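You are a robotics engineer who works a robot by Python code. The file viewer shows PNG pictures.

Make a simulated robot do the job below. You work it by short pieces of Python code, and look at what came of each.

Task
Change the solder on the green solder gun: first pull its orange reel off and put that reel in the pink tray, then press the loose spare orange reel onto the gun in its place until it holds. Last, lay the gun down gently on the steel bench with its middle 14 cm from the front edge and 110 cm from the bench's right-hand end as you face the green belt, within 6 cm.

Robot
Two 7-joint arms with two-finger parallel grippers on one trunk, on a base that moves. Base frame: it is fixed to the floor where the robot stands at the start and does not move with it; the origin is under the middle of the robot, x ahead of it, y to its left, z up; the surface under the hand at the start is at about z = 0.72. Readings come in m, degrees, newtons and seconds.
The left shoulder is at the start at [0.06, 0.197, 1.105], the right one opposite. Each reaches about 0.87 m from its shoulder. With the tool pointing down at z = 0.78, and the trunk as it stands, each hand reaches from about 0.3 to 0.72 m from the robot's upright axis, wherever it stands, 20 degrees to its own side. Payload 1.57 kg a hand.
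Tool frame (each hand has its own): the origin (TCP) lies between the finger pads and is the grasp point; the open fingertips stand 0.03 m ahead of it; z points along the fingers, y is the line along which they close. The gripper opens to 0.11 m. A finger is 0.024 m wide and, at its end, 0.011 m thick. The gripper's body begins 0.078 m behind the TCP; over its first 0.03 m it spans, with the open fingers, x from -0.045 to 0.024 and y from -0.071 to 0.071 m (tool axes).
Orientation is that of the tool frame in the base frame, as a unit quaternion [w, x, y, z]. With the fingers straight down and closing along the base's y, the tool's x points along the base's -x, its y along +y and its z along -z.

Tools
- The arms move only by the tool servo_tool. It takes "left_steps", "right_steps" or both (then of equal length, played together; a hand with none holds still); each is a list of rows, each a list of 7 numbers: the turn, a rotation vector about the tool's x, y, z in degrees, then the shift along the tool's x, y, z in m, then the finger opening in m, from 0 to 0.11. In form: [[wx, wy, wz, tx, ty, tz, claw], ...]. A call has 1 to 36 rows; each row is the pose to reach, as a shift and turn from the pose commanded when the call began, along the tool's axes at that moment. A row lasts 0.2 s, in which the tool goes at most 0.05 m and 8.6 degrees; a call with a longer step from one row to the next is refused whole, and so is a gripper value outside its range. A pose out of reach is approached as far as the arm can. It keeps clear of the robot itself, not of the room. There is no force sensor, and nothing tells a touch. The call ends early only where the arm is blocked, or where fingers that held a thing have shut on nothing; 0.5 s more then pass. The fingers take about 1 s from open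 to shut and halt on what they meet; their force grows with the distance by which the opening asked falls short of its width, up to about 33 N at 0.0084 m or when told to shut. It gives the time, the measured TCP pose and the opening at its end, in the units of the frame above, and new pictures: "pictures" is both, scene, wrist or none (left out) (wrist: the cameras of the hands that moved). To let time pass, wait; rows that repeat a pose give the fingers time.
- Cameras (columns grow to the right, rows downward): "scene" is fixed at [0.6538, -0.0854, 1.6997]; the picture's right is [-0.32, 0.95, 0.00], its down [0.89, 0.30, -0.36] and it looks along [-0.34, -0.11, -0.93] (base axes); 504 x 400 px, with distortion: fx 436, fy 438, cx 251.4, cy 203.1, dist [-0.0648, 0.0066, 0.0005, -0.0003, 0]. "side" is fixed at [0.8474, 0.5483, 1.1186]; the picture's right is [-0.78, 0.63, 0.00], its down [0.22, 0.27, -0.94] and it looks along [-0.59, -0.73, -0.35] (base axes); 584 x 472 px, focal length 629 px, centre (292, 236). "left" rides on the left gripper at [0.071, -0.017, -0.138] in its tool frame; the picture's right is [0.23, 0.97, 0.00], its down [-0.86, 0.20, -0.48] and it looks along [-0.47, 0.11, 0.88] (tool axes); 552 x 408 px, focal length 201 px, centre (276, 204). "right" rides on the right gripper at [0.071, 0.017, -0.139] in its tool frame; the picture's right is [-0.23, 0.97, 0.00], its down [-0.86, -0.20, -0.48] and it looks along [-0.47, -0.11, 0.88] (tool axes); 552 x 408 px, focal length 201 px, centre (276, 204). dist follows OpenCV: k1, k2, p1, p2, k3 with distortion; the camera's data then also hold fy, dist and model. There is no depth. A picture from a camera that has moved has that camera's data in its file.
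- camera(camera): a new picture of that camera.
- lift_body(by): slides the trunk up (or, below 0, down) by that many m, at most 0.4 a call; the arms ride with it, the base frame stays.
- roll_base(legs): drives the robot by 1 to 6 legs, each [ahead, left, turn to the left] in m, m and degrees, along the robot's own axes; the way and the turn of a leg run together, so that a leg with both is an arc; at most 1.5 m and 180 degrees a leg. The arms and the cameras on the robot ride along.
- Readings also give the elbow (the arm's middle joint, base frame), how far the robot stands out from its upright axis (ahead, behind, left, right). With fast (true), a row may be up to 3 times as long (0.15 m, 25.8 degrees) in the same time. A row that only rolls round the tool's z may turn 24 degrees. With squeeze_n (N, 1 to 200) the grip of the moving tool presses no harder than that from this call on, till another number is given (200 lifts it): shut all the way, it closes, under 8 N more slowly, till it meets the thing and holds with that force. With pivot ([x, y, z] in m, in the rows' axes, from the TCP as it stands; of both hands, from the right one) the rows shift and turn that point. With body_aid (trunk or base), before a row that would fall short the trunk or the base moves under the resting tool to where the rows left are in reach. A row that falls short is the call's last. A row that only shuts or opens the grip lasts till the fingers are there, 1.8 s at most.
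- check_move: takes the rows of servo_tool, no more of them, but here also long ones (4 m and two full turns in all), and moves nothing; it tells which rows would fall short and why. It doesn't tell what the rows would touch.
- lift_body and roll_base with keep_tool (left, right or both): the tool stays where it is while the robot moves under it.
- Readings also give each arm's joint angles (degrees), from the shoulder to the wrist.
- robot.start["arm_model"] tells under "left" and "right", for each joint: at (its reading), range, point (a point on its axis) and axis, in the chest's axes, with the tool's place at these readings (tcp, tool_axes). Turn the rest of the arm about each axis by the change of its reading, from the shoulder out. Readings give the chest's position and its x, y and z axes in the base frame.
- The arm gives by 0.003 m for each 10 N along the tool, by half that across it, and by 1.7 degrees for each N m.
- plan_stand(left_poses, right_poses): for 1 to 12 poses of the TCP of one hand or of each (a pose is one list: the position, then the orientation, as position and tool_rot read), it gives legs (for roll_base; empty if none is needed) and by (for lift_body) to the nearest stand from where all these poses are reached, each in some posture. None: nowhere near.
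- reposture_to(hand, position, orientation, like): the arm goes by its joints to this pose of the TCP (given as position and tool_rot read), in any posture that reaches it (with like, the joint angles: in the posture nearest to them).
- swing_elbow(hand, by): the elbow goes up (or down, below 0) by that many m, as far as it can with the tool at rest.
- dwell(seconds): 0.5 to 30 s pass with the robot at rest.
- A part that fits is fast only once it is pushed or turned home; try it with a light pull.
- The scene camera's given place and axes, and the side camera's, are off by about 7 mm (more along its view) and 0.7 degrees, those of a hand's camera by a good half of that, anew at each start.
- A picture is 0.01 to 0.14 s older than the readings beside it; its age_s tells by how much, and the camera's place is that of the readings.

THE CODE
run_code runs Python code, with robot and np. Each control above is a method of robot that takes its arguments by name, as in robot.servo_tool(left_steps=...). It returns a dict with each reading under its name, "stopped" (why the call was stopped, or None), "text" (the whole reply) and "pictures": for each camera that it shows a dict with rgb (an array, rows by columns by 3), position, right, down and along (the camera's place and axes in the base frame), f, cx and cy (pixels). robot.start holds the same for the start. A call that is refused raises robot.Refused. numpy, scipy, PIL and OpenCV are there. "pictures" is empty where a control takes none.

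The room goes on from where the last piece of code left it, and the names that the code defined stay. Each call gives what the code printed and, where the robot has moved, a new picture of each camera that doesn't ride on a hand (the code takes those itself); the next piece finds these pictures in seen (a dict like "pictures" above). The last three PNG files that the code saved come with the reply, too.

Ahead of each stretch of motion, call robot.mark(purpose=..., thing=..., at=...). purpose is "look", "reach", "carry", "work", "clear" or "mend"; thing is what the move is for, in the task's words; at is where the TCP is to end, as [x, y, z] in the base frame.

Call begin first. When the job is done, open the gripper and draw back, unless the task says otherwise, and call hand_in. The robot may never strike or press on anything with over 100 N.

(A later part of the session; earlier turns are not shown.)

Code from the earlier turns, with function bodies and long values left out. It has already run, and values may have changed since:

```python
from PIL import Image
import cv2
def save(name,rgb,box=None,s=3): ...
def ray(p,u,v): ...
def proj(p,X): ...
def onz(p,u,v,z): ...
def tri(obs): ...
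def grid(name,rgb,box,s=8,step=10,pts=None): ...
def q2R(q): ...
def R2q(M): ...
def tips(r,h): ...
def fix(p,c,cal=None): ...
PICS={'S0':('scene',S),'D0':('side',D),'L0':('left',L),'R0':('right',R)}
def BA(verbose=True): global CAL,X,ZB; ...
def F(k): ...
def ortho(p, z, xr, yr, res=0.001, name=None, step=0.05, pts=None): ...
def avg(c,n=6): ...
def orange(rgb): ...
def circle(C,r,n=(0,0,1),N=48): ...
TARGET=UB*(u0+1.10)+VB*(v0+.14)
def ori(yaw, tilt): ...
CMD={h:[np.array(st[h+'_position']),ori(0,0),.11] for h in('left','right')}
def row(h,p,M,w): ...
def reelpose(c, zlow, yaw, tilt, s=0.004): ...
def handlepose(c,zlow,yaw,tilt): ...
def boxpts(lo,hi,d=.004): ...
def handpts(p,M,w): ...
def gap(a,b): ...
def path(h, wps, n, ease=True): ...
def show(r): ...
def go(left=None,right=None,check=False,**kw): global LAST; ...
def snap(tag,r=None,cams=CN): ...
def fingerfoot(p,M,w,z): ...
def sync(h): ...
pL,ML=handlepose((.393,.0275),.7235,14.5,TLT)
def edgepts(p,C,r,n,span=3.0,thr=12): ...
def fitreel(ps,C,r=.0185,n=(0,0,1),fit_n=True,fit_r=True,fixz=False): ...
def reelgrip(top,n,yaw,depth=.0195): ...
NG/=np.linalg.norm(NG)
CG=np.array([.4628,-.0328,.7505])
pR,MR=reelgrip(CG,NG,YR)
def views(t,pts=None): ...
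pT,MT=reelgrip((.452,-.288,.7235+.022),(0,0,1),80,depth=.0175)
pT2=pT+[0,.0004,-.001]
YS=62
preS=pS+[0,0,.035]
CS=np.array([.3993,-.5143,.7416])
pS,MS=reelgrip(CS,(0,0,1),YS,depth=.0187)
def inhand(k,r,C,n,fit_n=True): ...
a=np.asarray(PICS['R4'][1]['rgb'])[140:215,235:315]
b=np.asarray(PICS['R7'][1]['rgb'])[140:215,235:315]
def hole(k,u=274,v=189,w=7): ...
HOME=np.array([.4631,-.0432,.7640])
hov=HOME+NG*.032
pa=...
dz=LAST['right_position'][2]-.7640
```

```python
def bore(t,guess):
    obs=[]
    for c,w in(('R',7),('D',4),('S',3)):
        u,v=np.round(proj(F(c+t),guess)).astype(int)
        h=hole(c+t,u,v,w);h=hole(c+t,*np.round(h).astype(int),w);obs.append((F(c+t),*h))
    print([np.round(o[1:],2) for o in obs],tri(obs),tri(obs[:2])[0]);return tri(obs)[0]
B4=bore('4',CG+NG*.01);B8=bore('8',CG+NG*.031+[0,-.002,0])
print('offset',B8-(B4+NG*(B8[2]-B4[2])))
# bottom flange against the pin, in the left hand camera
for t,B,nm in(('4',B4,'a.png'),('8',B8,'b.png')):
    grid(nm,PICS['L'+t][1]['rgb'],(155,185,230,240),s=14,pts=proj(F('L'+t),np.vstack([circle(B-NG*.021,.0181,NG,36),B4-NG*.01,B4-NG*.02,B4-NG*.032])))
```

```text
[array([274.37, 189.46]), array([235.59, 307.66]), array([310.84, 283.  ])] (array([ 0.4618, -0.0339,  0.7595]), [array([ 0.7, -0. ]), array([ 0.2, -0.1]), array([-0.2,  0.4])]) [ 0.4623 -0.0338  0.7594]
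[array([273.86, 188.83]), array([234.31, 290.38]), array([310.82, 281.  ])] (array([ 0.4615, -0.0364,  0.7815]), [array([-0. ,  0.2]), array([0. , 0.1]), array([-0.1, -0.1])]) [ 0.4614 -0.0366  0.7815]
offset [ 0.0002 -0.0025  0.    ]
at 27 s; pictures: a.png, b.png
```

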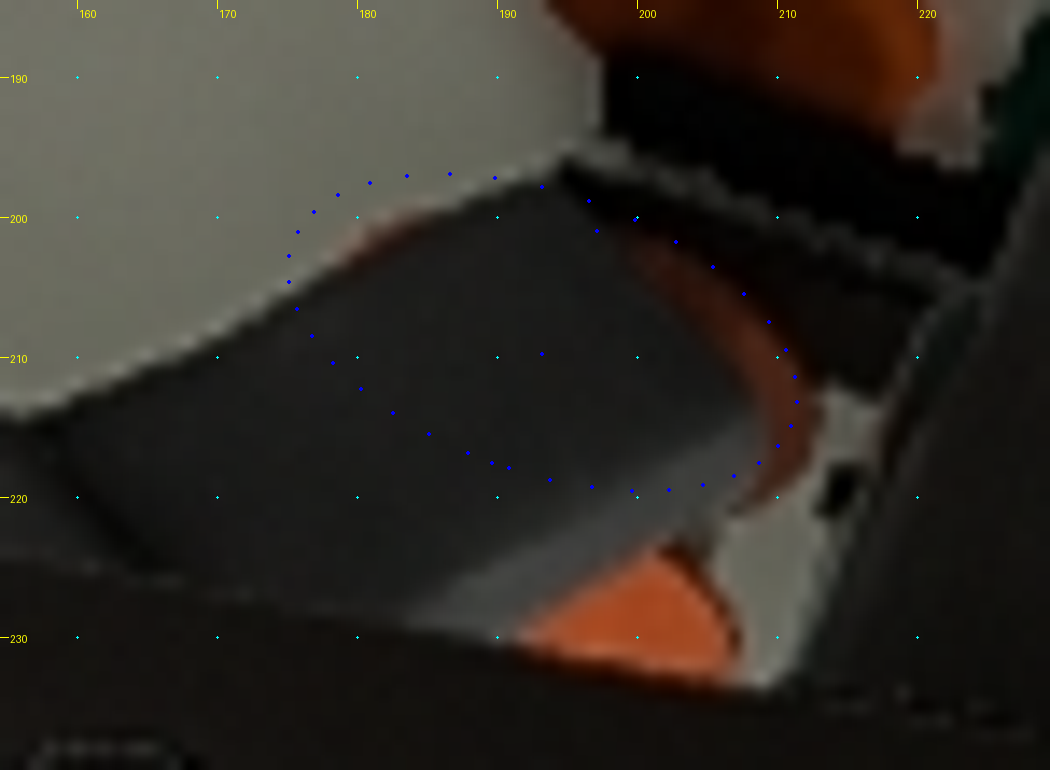

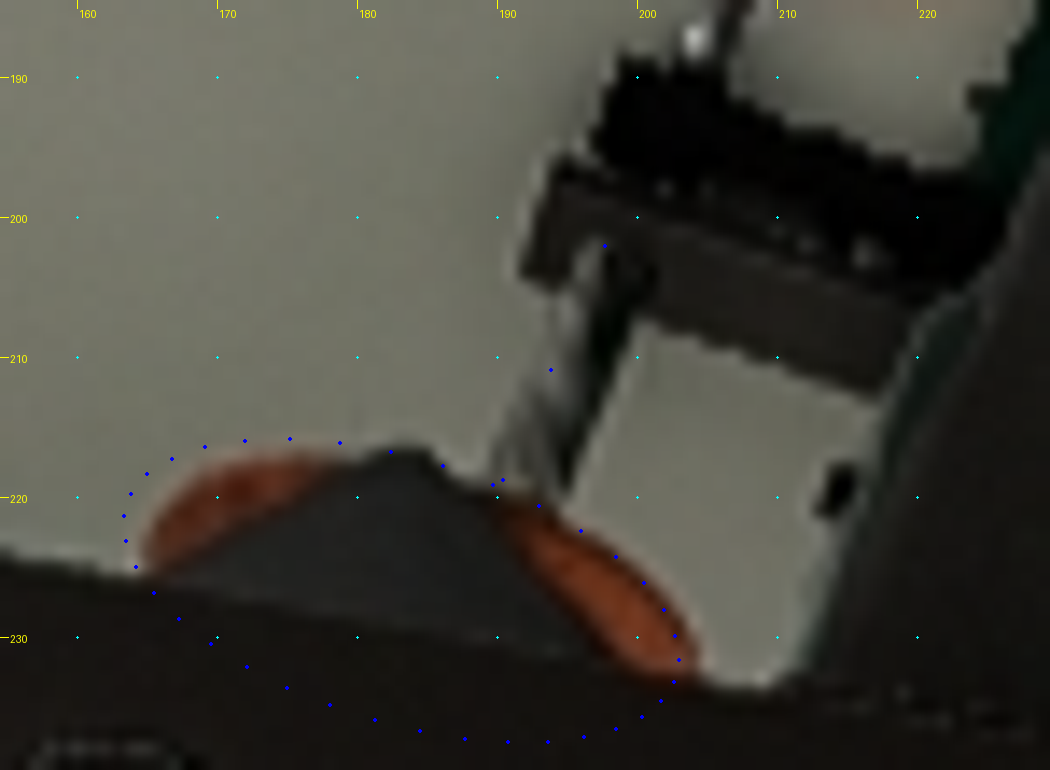

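```python
robot.mark(purpose='work',thing='spare orange reel onto the solder gun',at=(HOME+[0,.002,0]).tolist())
p=CMD['right'][0]+[.0005,.0031,-.002]
go(right=path('right',[(p,MR,0.)],2,ease=False))
snap('9');G9=LAST
B9=bore('9',B8+[0,.003,-.002])
def strip(t,name):
    ims=[]
    for c,box in(('L',(155,180,225,250)),('R',(238,130,308,200)),('D',(200,275,270,345))):
        grid('t.png',np.clip(np.asarray(PICS[c+t][1]['rgb'],float)*1.5,0,255),box,s=9);ims.append(np.asarray(Image.open('t.png')))
    import os;os.remove('t.png')
    Image.fromarray(np.hstack(ims)).save(name)
strip('9','a.png');strip('3','b.png');strip('7','c.png')
```

```text
t 27.4 stopped None
left [0.3865, 0.0243, 0.7551] err mm [ 0.4 -1.4 -0.7] rot [-0.15  0.07  0.01] w 0.0383 [-23.8, 51.9, 15.4, 125.4, -112.1, 30.5, 157.5]
right [0.4612, -0.0394, 0.7934] err mm [-1.5  0.7 -0.6] rot [-0.17  0.04  0.16] w 0.0341 [23.1, 60.6, 31.7, 103.9, 15.6, 25.1, -112.9]
[array([273.84, 188.84]), array([236.06, 292.64]), array([312.66, 281.98])] (array([ 0.462 , -0.0319,  0.7806]), [array([-0.3, -0.1]), array([ 0. , -0.1]), array([ 0.1, -0.1])]) [ 0.4619 -0.0318  0.7806]
at 27 s; pictures: scene, side, a.png, b.png, c.png
```

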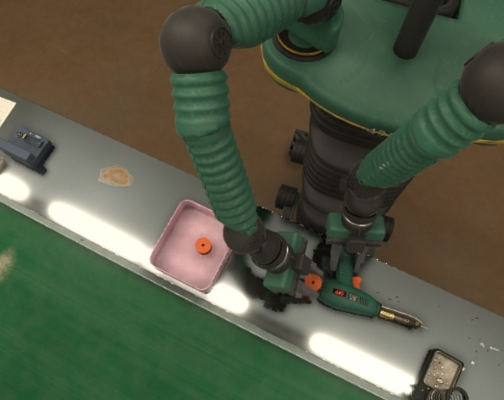

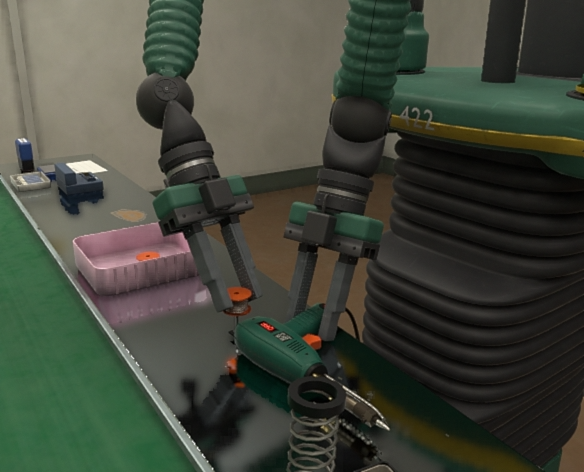

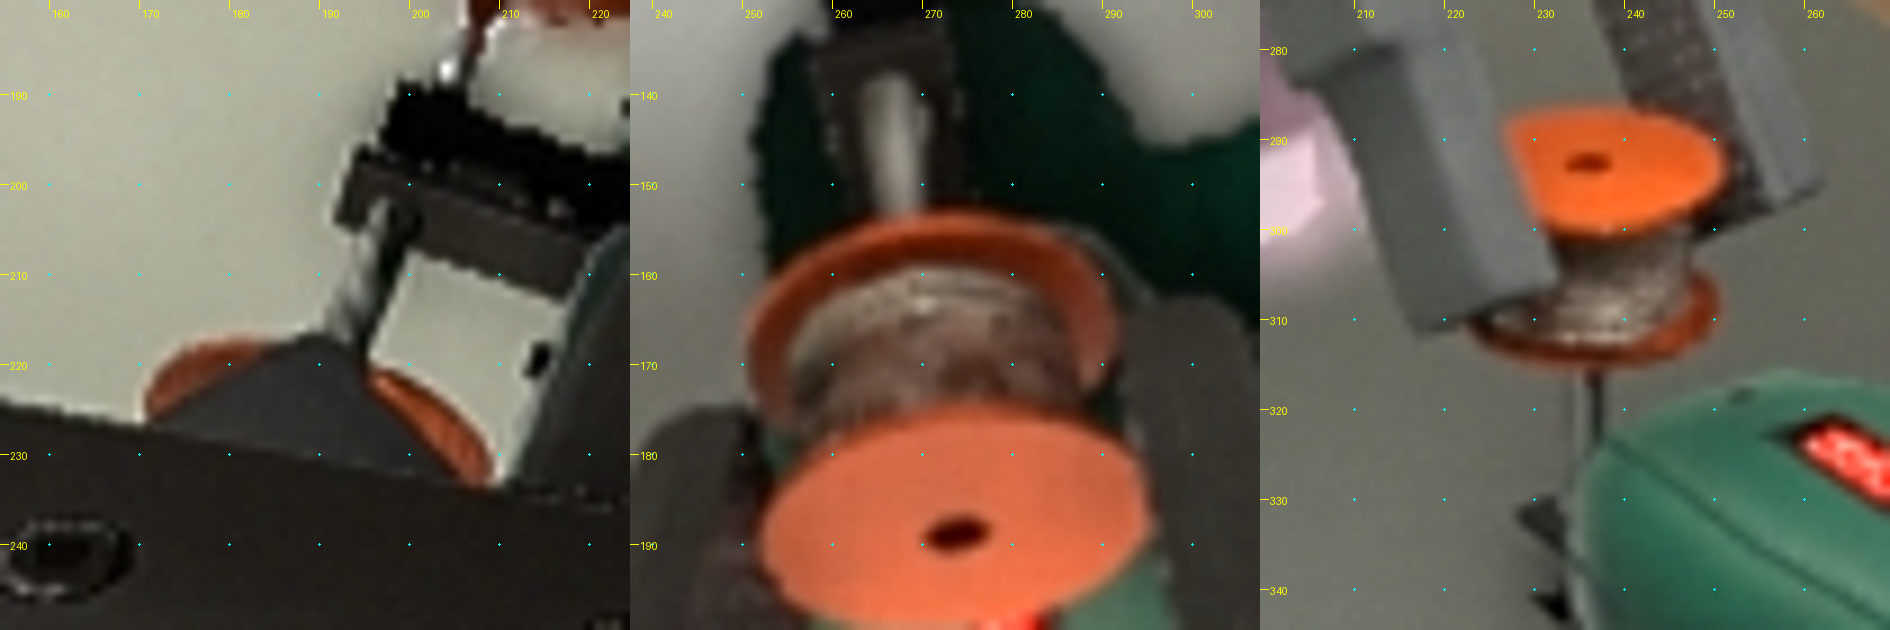

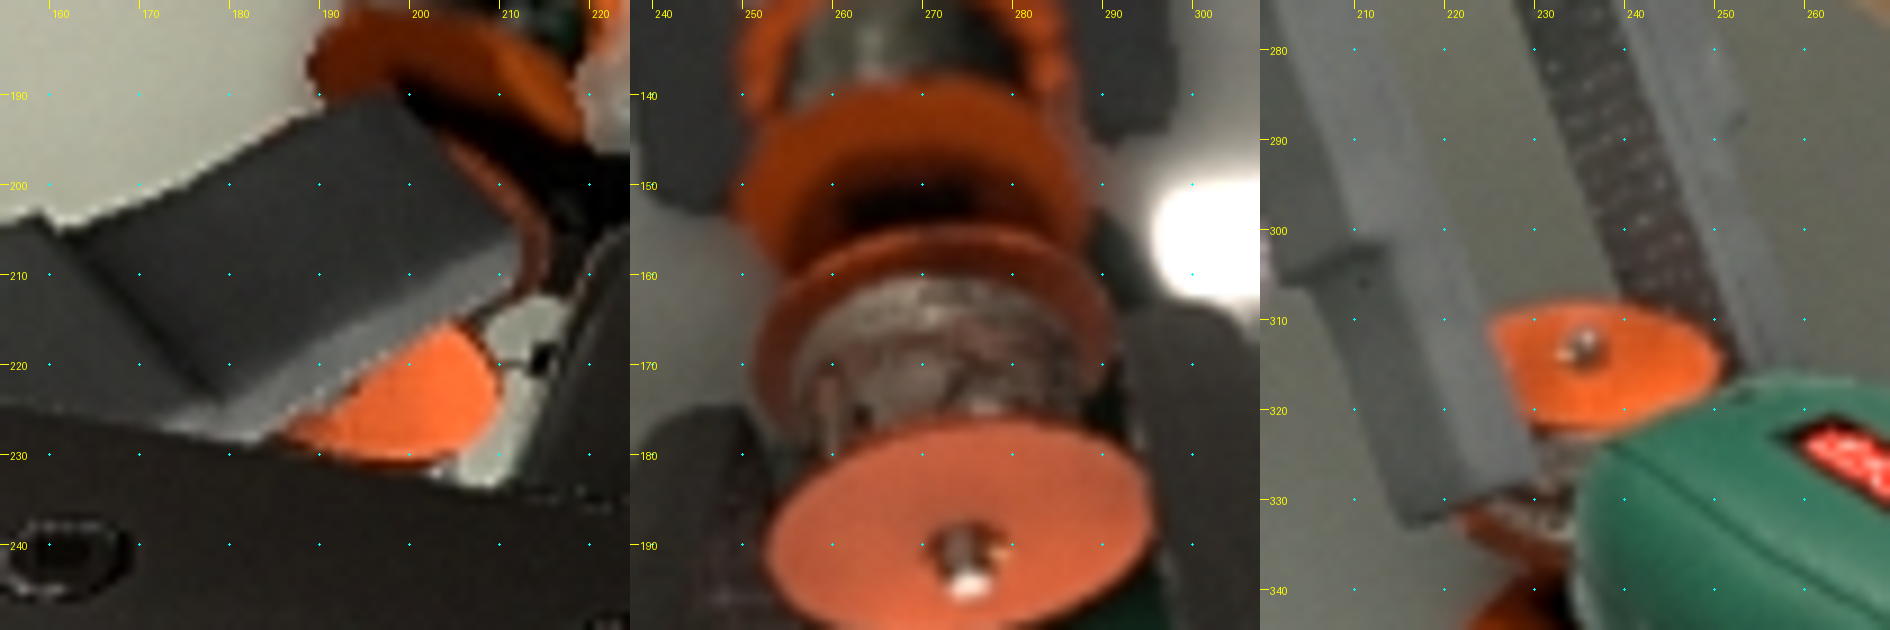

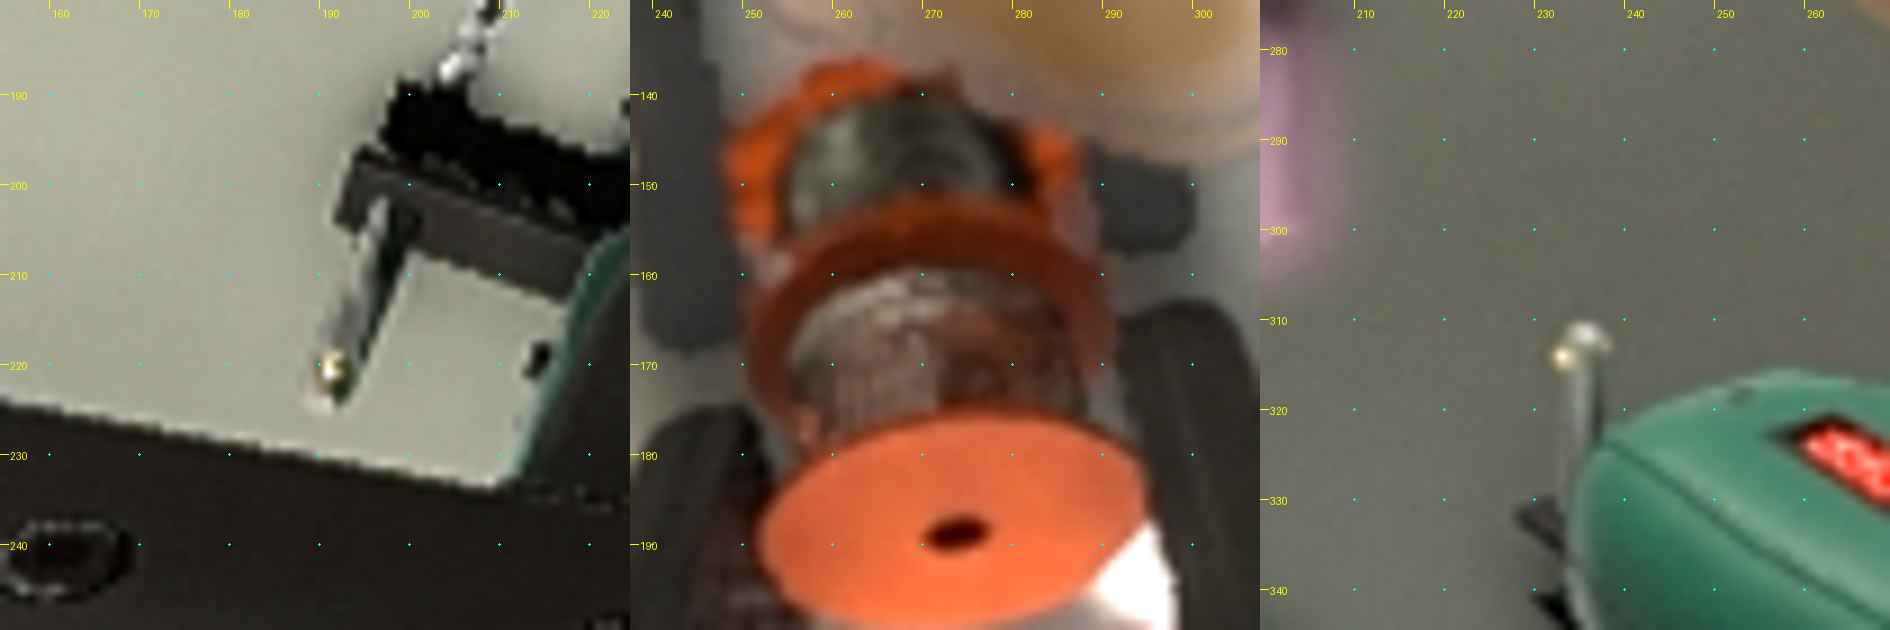

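```python
p0=CMD['right'][0]+[.0006,-.0010,0]
go(right=[(p0-NG*d,MR,0.) for d in(.001,.003,.005,.007)])
snap('10');G10=LAST
B10=bore('10',B9+[0,-.001,-.007])
strip('10','a.png')
def flow(k0,k1,box):
    a,b=[cv2.cvtColor(np.asarray(PICS[k][1]['rgb']).astype(np.uint8),cv2.COLOR_RGB2GRAY).astype(np.float32) for k in(k0,k1)]
    T=a[box[1]:box[3],box[0]:box[2]];m=12
    Rr=cv2.matchTemplate(b[box[1]-m:box[3]+m,box[0]-m:box[2]+m],T,cv2.TM_CCOEFF_NORMED);j,i=np.unravel_index(Rr.argmax(),Rr.shape)
    W=np.array([[1,0,box[0]+i-m],[0,1,box[1]+j-m]],np.float32)
    _,W=cv2.findTransformECC(T,b,W,cv2.MOTION_TRANSLATION,(3,50,1e-4),None,1)
    return np.round(W[:,2]-box[:2],2)
def gunshift(t): print('gun in side px: disp',flow('D3','D'+t,(256,319,292,343)),'tip',flow('D3','D'+t,(365,410,395,436)),'in left cam',flow('L3','L'+t,(270,170,305,200)))
for t in('4','5','9','10'):gunshift(t)
```

```text
t 28.5 stopped None
left [0.3868, 0.0245, 0.7551] err mm [ 0.7 -1.2 -0.7] rot [-0.1   0.07  0.37] w 0.0383 [-23.9, 51.9, 15.3, 125.2, -111.8, 30.5, 157.4]
right [0.4624, -0.0412, 0.7854] err mm [-1.1 -0.1 -1.6] rot [-0.06  0.03 -0.09] w 0.0341 [23.0, 61.8, 31.4, 103.1, 15.3, 24.9, -113.1]
[array([273.86, 188.82]), array([235.02, 297.55]), array([311.68, 282.59])] (array([ 0.4629, -0.0331,  0.7738]), [array([ 0.3, -0.1]), array([ 0. , -0.1]), array([-0. ,  0.2])]) [ 0.4631 -0.033   0.7738]
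gun in side px: disp [ 0.05 -0.15] tip [-0.35  0.52] in left cam [ 0.09 -0.08]
gun in side px: disp [-0.18 -0.18] tip [-0.7   0.52] in left cam [ 0.13 -0.05]
gun in side px: disp [-0.44 -0.12] tip [-1.3   0.02] in left cam [0.14 0.02]
gun in side px: disp [-0.3   0.18] tip [-0.48  0.17] in left cam [0.16 0.03]
at 29 s; pictures: scene, side, a.png
```

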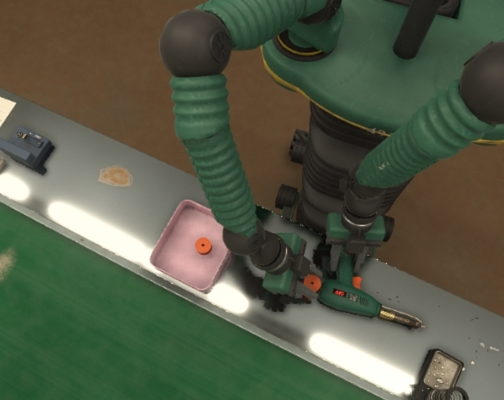

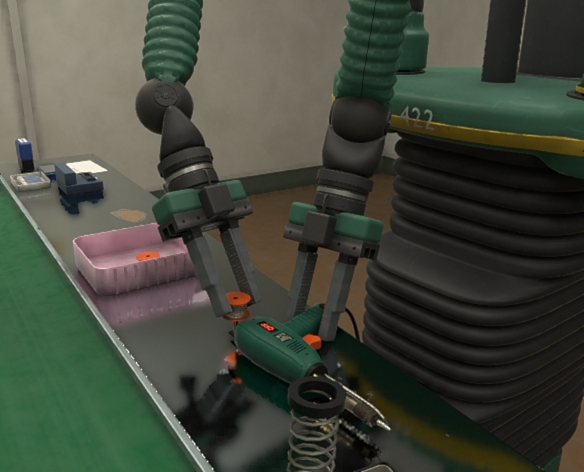

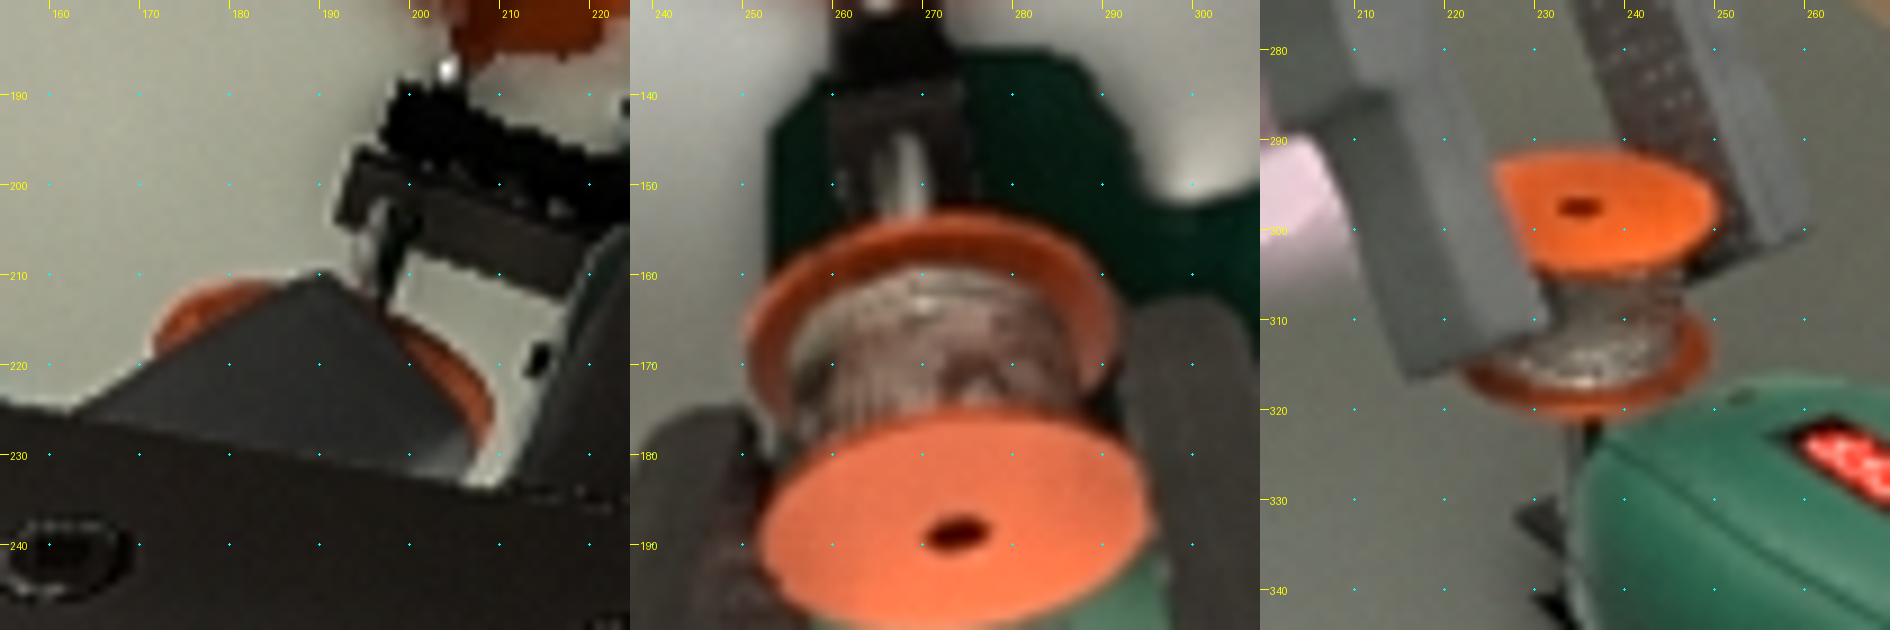

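```python
p1=CMD['right'][0].copy()+[-.0003,0,0]
go(right=[(p1-NG*d,MR,0.) for d in(.004,.009,.014,.019,.022,.025,.0275)])
snap('11');G11=LAST
strip('11','a.png');strip('3','b.png');gunshift('11')
print('reel in side px',flow('D3','D11',(229,306,252,324)),'in hand',flow('R10','R11',(252,152,295,184)))
```

```text
t 30.1 stopped None
left [0.3868, 0.0242, 0.7553] err mm [ 0.7 -1.5 -0.5] rot [0.22 0.23 0.44] w 0.0383 [-24.2, 52.0, 15.1, 124.9, -110.7, 30.3, 156.4]
right [0.4632, -0.0415, 0.7625] err mm [-0.8 -0.4  3. ] rot [ 0.35 -0.26  0.08] w 0.0341 [23.1, 66.1, 31.2, 101.0, 14.3, 23.4, -114.6]
gun in side px: disp [-0.51  0.17] tip [-0.69 -0.16] in left cam [0.13 0.22]
reel in side px [-0.26  0.1 ] in hand [-0.39  0.37]
at 30 s; pictures: scene, side, a.png, b.png
```

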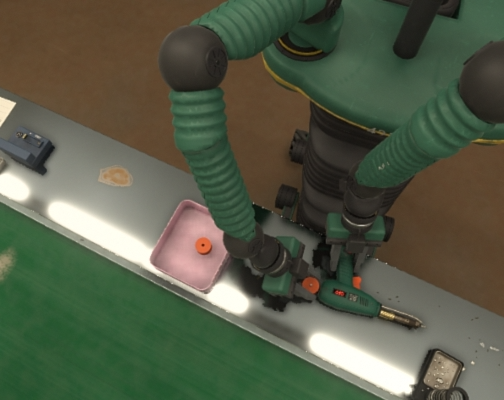

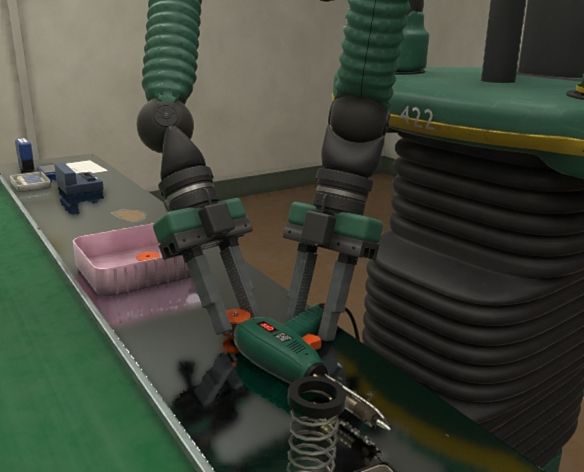

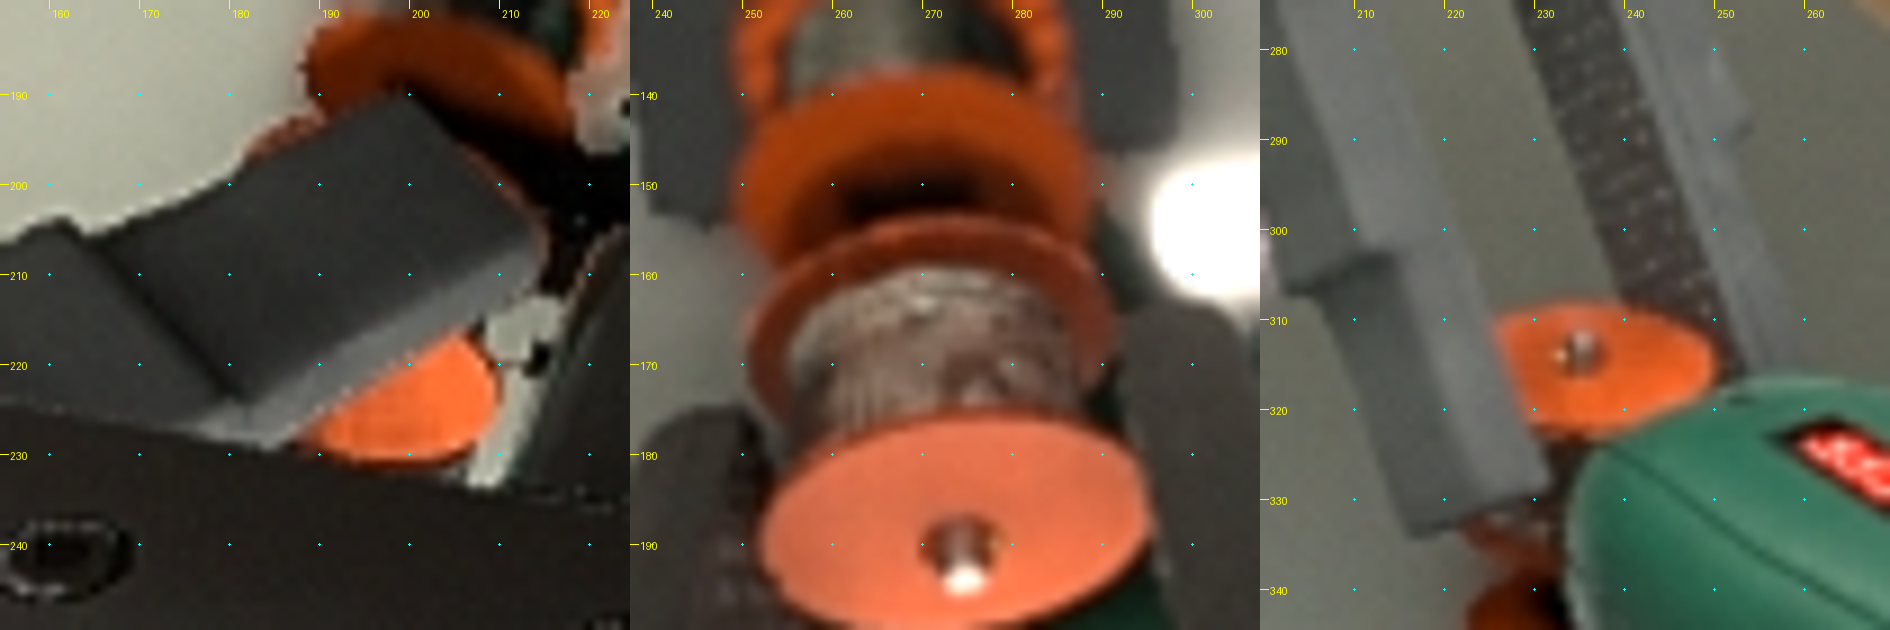

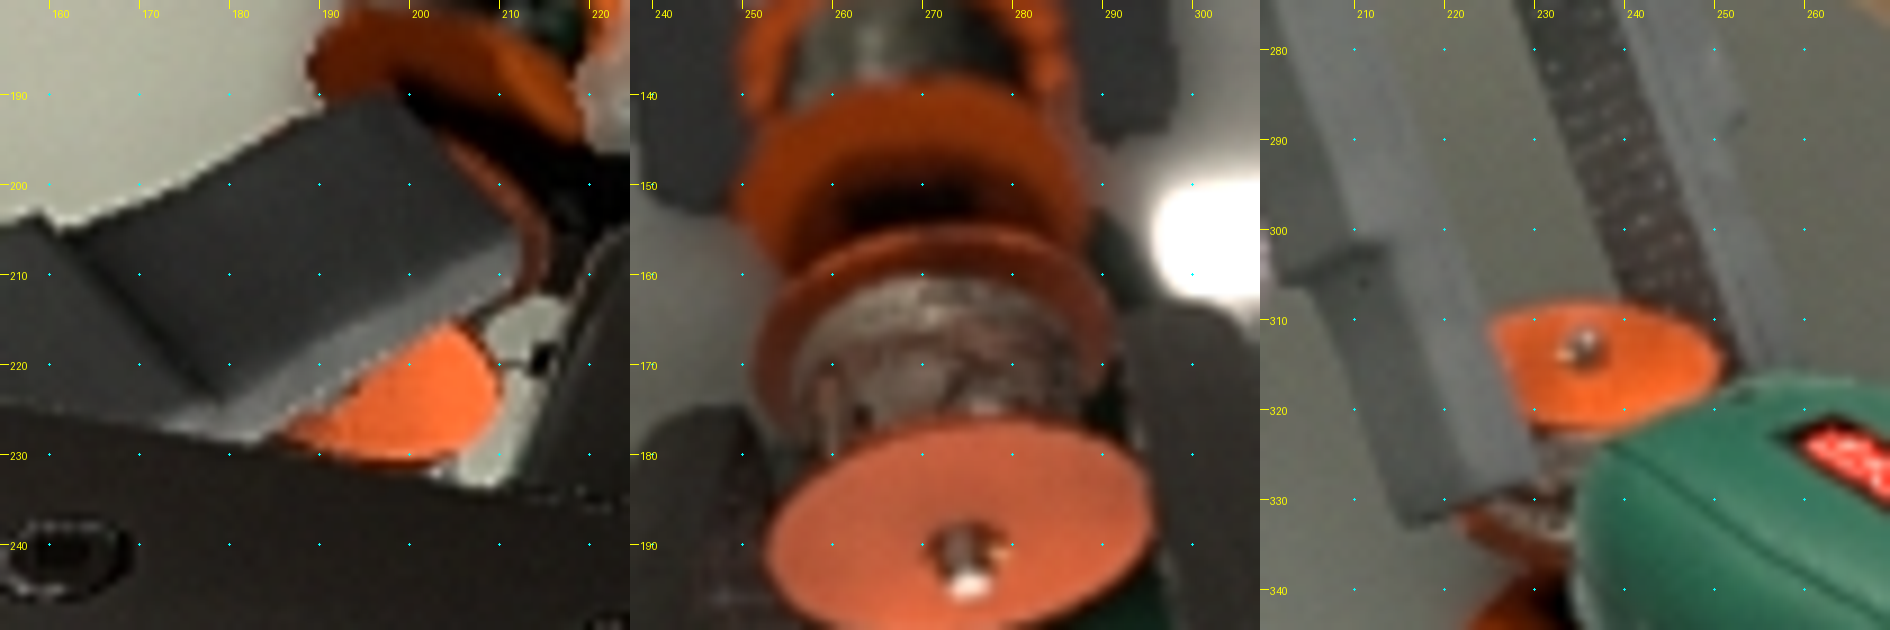

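```python
p2=CMD['right'][0].copy()
robot.mark(purpose='work',thing='spare orange reel (light pull to check that it holds)',at=(p2+NG*.008).tolist())
go(right=[(p2+NG*d,MR,0.) for d in(.001,.002,.003)],squeeze_n=1.5)
snap('12');gunshift('12')
print('reel in side px',flow('D11','D12',(231,306,249,324)),'in hand',flow('R11','R12',(256,152,290,184)))
strip('12','a.png')
```

```text
t 30.9 stopped None
left [0.3867, 0.0245, 0.7551] err mm [ 0.6 -1.2 -0.7] rot [-0.04 -0.03  0.15] w 0.0383 [-23.9, 51.9, 15.3, 125.3, -111.9, 30.6, 157.5]
right [0.4636, -0.0405, 0.7618] err mm [-0.3  0.6 -0.7] rot [ 0.03 -0.01  0.32] w 0.0348 [22.7, 66.0, 30.8, 100.9, 14.2, 23.5, -114.2]
gun in side px: disp [-0.37  0.18] tip [-0.75  0.34] in left cam [0.1  0.25]
reel in side px [ 0.17 -0.12] in hand [0.22 1.53]
at 31 s; pictures: scene, side, a.png
```

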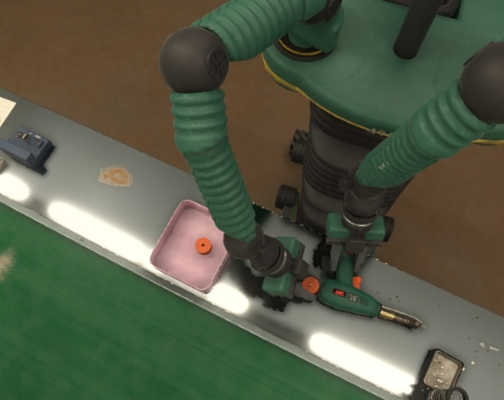

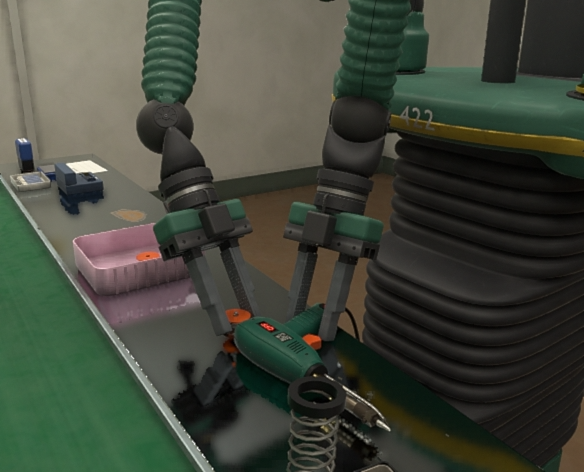

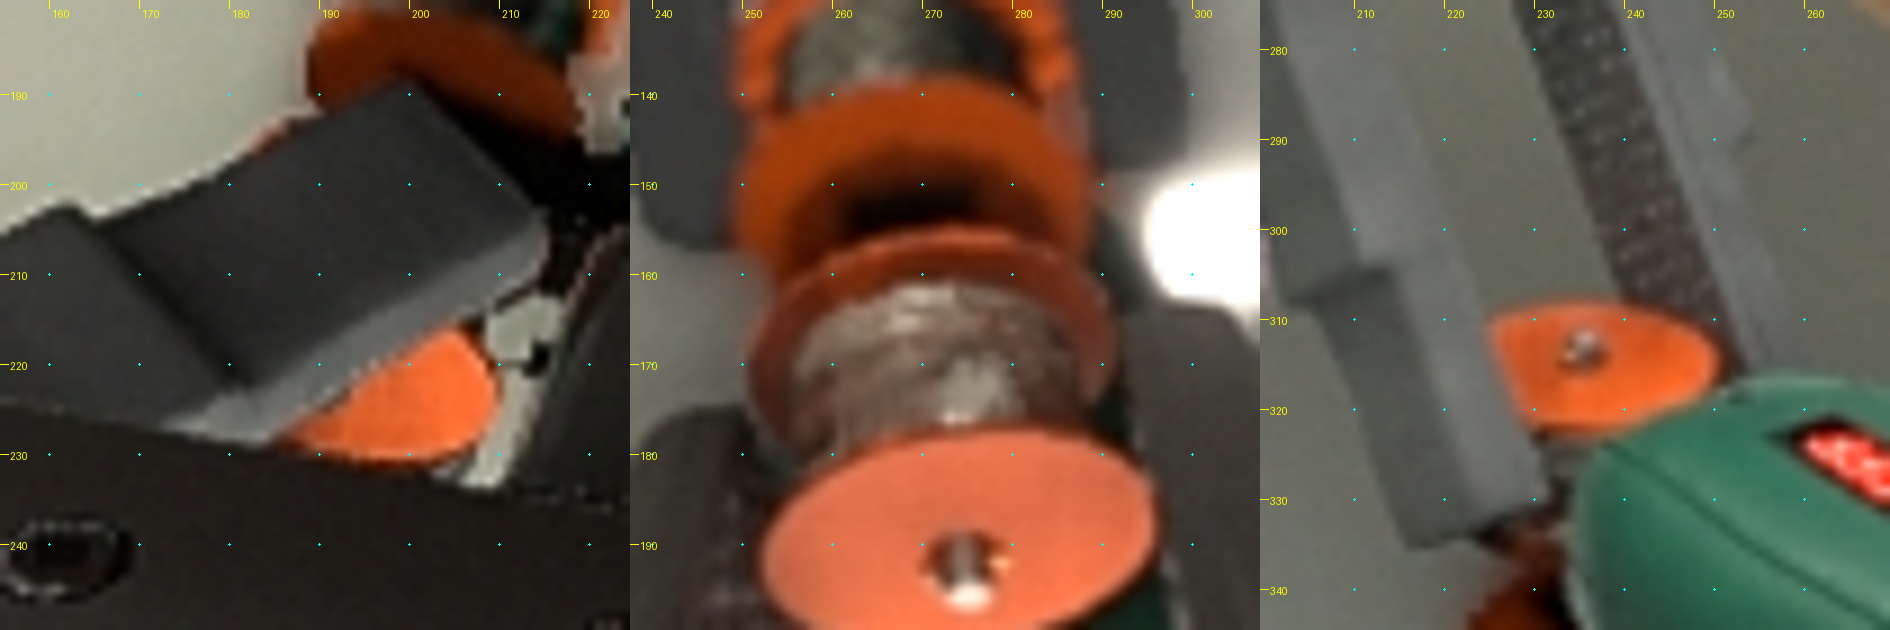

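```python
p3=CMD['right'][0].copy()
go(right=[(p3+NG*d,MR,0.) for d in(.0015,.003,.005)])
snap('13');gunshift('13')
print('reel in side px',flow('D12','D13',(231,306,249,324)),'in hand',flow('R12','R13',(256,154,290,186)))
strip('13','a.png')
```

```text
t 32.1 stopped None
left [0.3858, 0.025, 0.7557] err mm [-0.3 -0.7 -0.1] rot [-0.4  -0.08  0.19] w 0.0383 [-23.5, 51.9, 15.6, 125.5, -112.8, 30.6, 158.3]
right [0.4641, -0.0408, 0.7655] err mm [ 0.4  0.3 -2. ] rot [-0.32 -0.17  0.27] w 0.0355 [22.5, 65.1, 30.9, 101.4, 14.2, 23.6, -113.8]
gun in side px: disp [-0.57 -0.33] tip [-1.33  1.14] in left cam [0.16 0.16]
reel in side px [ 0.35 -1.24] in hand [-0.25 -3.57]
at 32 s; pictures: scene, side, a.png
```

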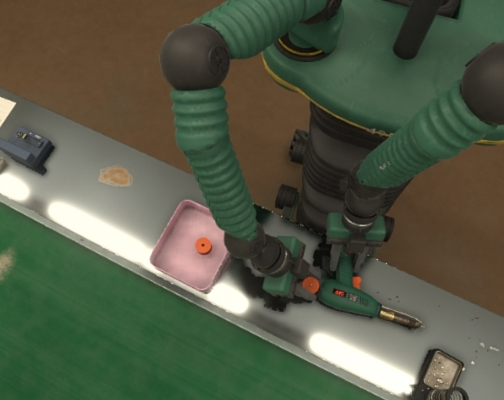

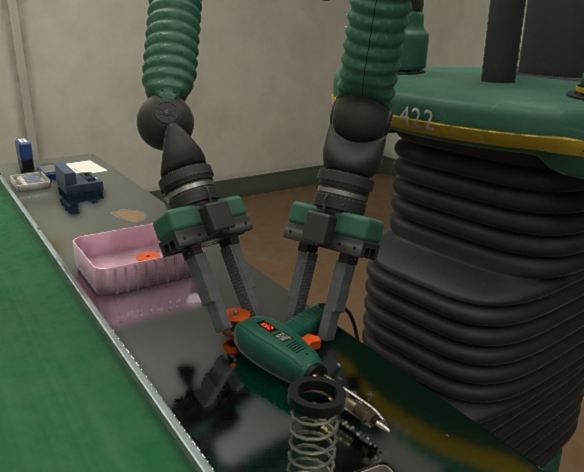

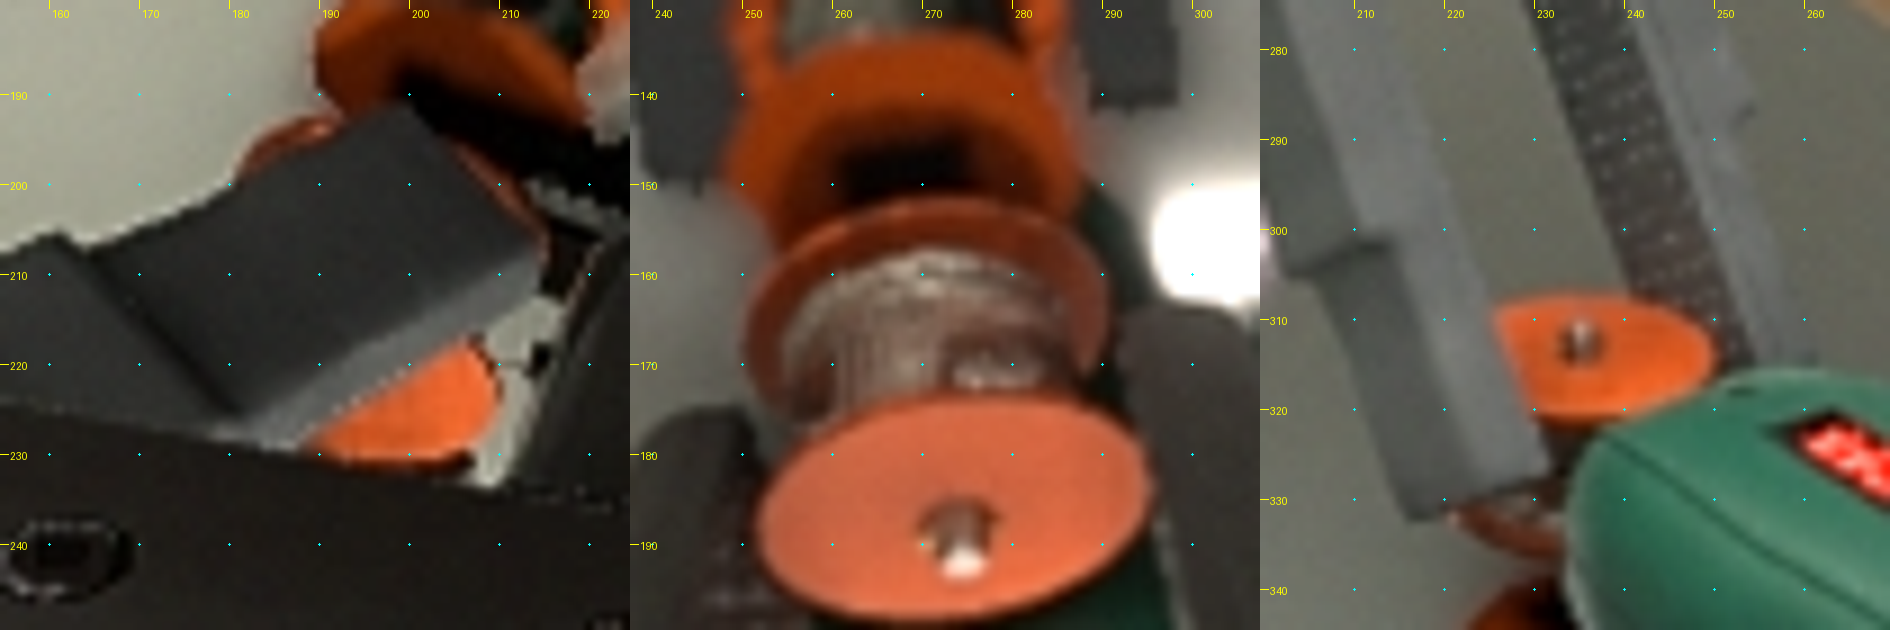

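```python
p4=CMD['right'][0].copy()
endR=np.array([.43,-.30,.92]);MEnd=ori(70,25)
robot.mark(purpose='clear',thing='spare orange reel',at=endR.tolist())
keep=CMD['right'];CMD['right']=[p4,MR,.06]
pa=[(p4,MR,.06)]+path('right',[(p4-MR[:,2]*.05,MR,.06),(endR,MEnd,.08)],10)
CMD['right']=keep
go(right=pa,squeeze_n=200)
snap('14');strip('14','a.png');gunshift('14')
print('reel against gun, new vs old, left cam px',flow('L2','L14',(168,204,212,226)))
sync('left');pL0=CMD['left'][0].copy()
mid=np.array([.434,.077,0]);dl=TARGET-mid;pE=pL0+dl;print(dl,pE)
paL=path('left',[(pL0+dl*.05+[0,0,.02],ML,0.),(pL0+dl*.5+[0,0,.032],ML,0.),(pL0+dl*.96+[0,0,.022],ML,0.),(pE+[0,0,.012],ML,0.)],12)
go(left=paL+[(pE,ML,0.),(pE-ML[:,2]*.05,ML,.06),(pE+[-.01,.03,.18],ori(10,10),.08)],check=True)
```

```text
t 35.0 stopped None
left [0.3853, 0.0251, 0.7557] err mm [-0.8 -0.6 -0.1] rot [-0.02 -0.03  0.03] w 0.0383 [-23.8, 51.9, 15.3, 125.4, -112.0, 30.5, 157.4]
right [0.4304, -0.2996, 0.9171] err mm [ 0.4  0.4 -2.9] rot [-0.16 -0.12  0.37] w 0.0805 [50.5, 33.9, 25.4, 111.3, 15.4, 43.1, -110.2]
gun in side px: disp [-0.41 -0.11] tip [-1.4   0.29] in left cam [0.23 0.18]
reel against gun, new vs old, left cam px [-0.18  0.32]
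[ 0.0422 -0.1178  0.    ] [ 0.4275 -0.0927  0.7557]
every row is in reach
at 35 s; pictures: scene, side, a.png
```

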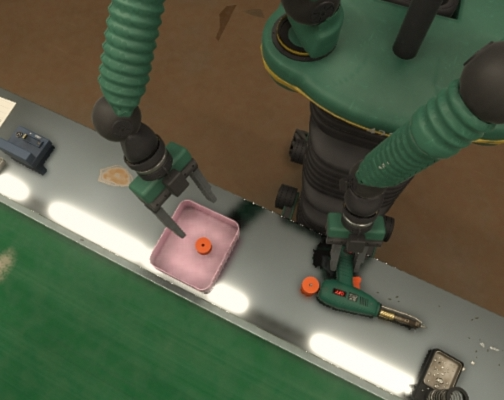

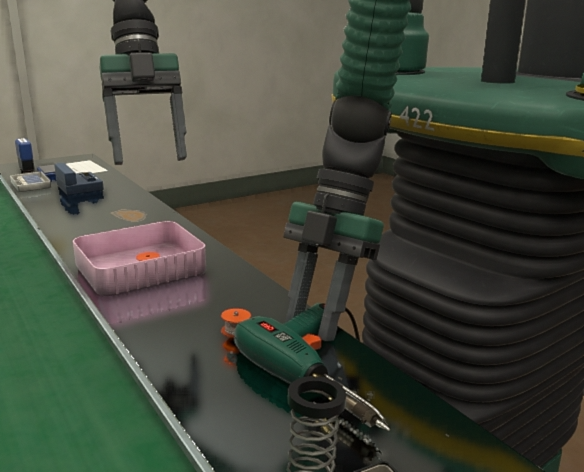

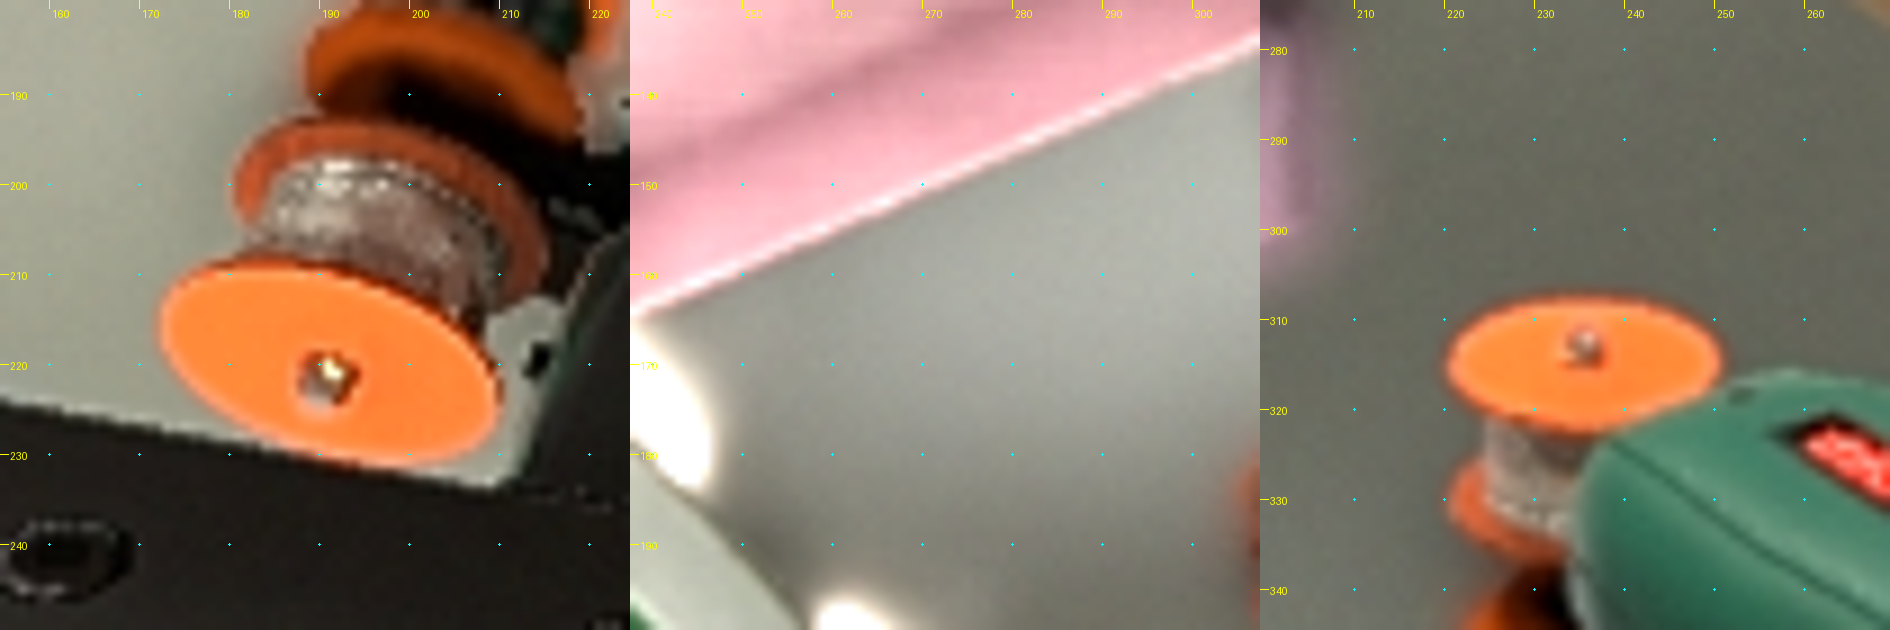

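```python
robot.mark(purpose='carry',thing='green solder gun',at=pE.tolist())
go(left=paL)
snap('15')
print('slip in left cam px: reel',flow('L14','L15',(176,208,208,226)),'switch',flow('L14','L15',(270,170,305,200)))
save('a.png',PICS['L15'][1]['rgb'],s=2.5);save('b.png',PICS['D15'][1]['rgb'],(100,220,380,420),s=4.5)
```

```text
t 37.7 stopped None
left [0.4276, -0.0931, 0.7682] err mm [ 0.1 -0.4  0.5] rot [-0.15  0.07  0.01] w 0.0383 [-27.5, 59.2, 24.9, 101.3, -82.0, 39.2, 127.2]
right [0.4302, -0.2995, 0.9172] err mm [ 0.2  0.5 -2.8] rot [-0.16 -0.12  0.37] w 0.0805 [50.5, 33.7, 25.5, 111.5, 15.4, 43.1, -110.2]
slip in left cam px: reel [-0.11 -0.18] switch [-0.02  0.42]
at 38 s; pictures: scene, side, a.png, b.png
```

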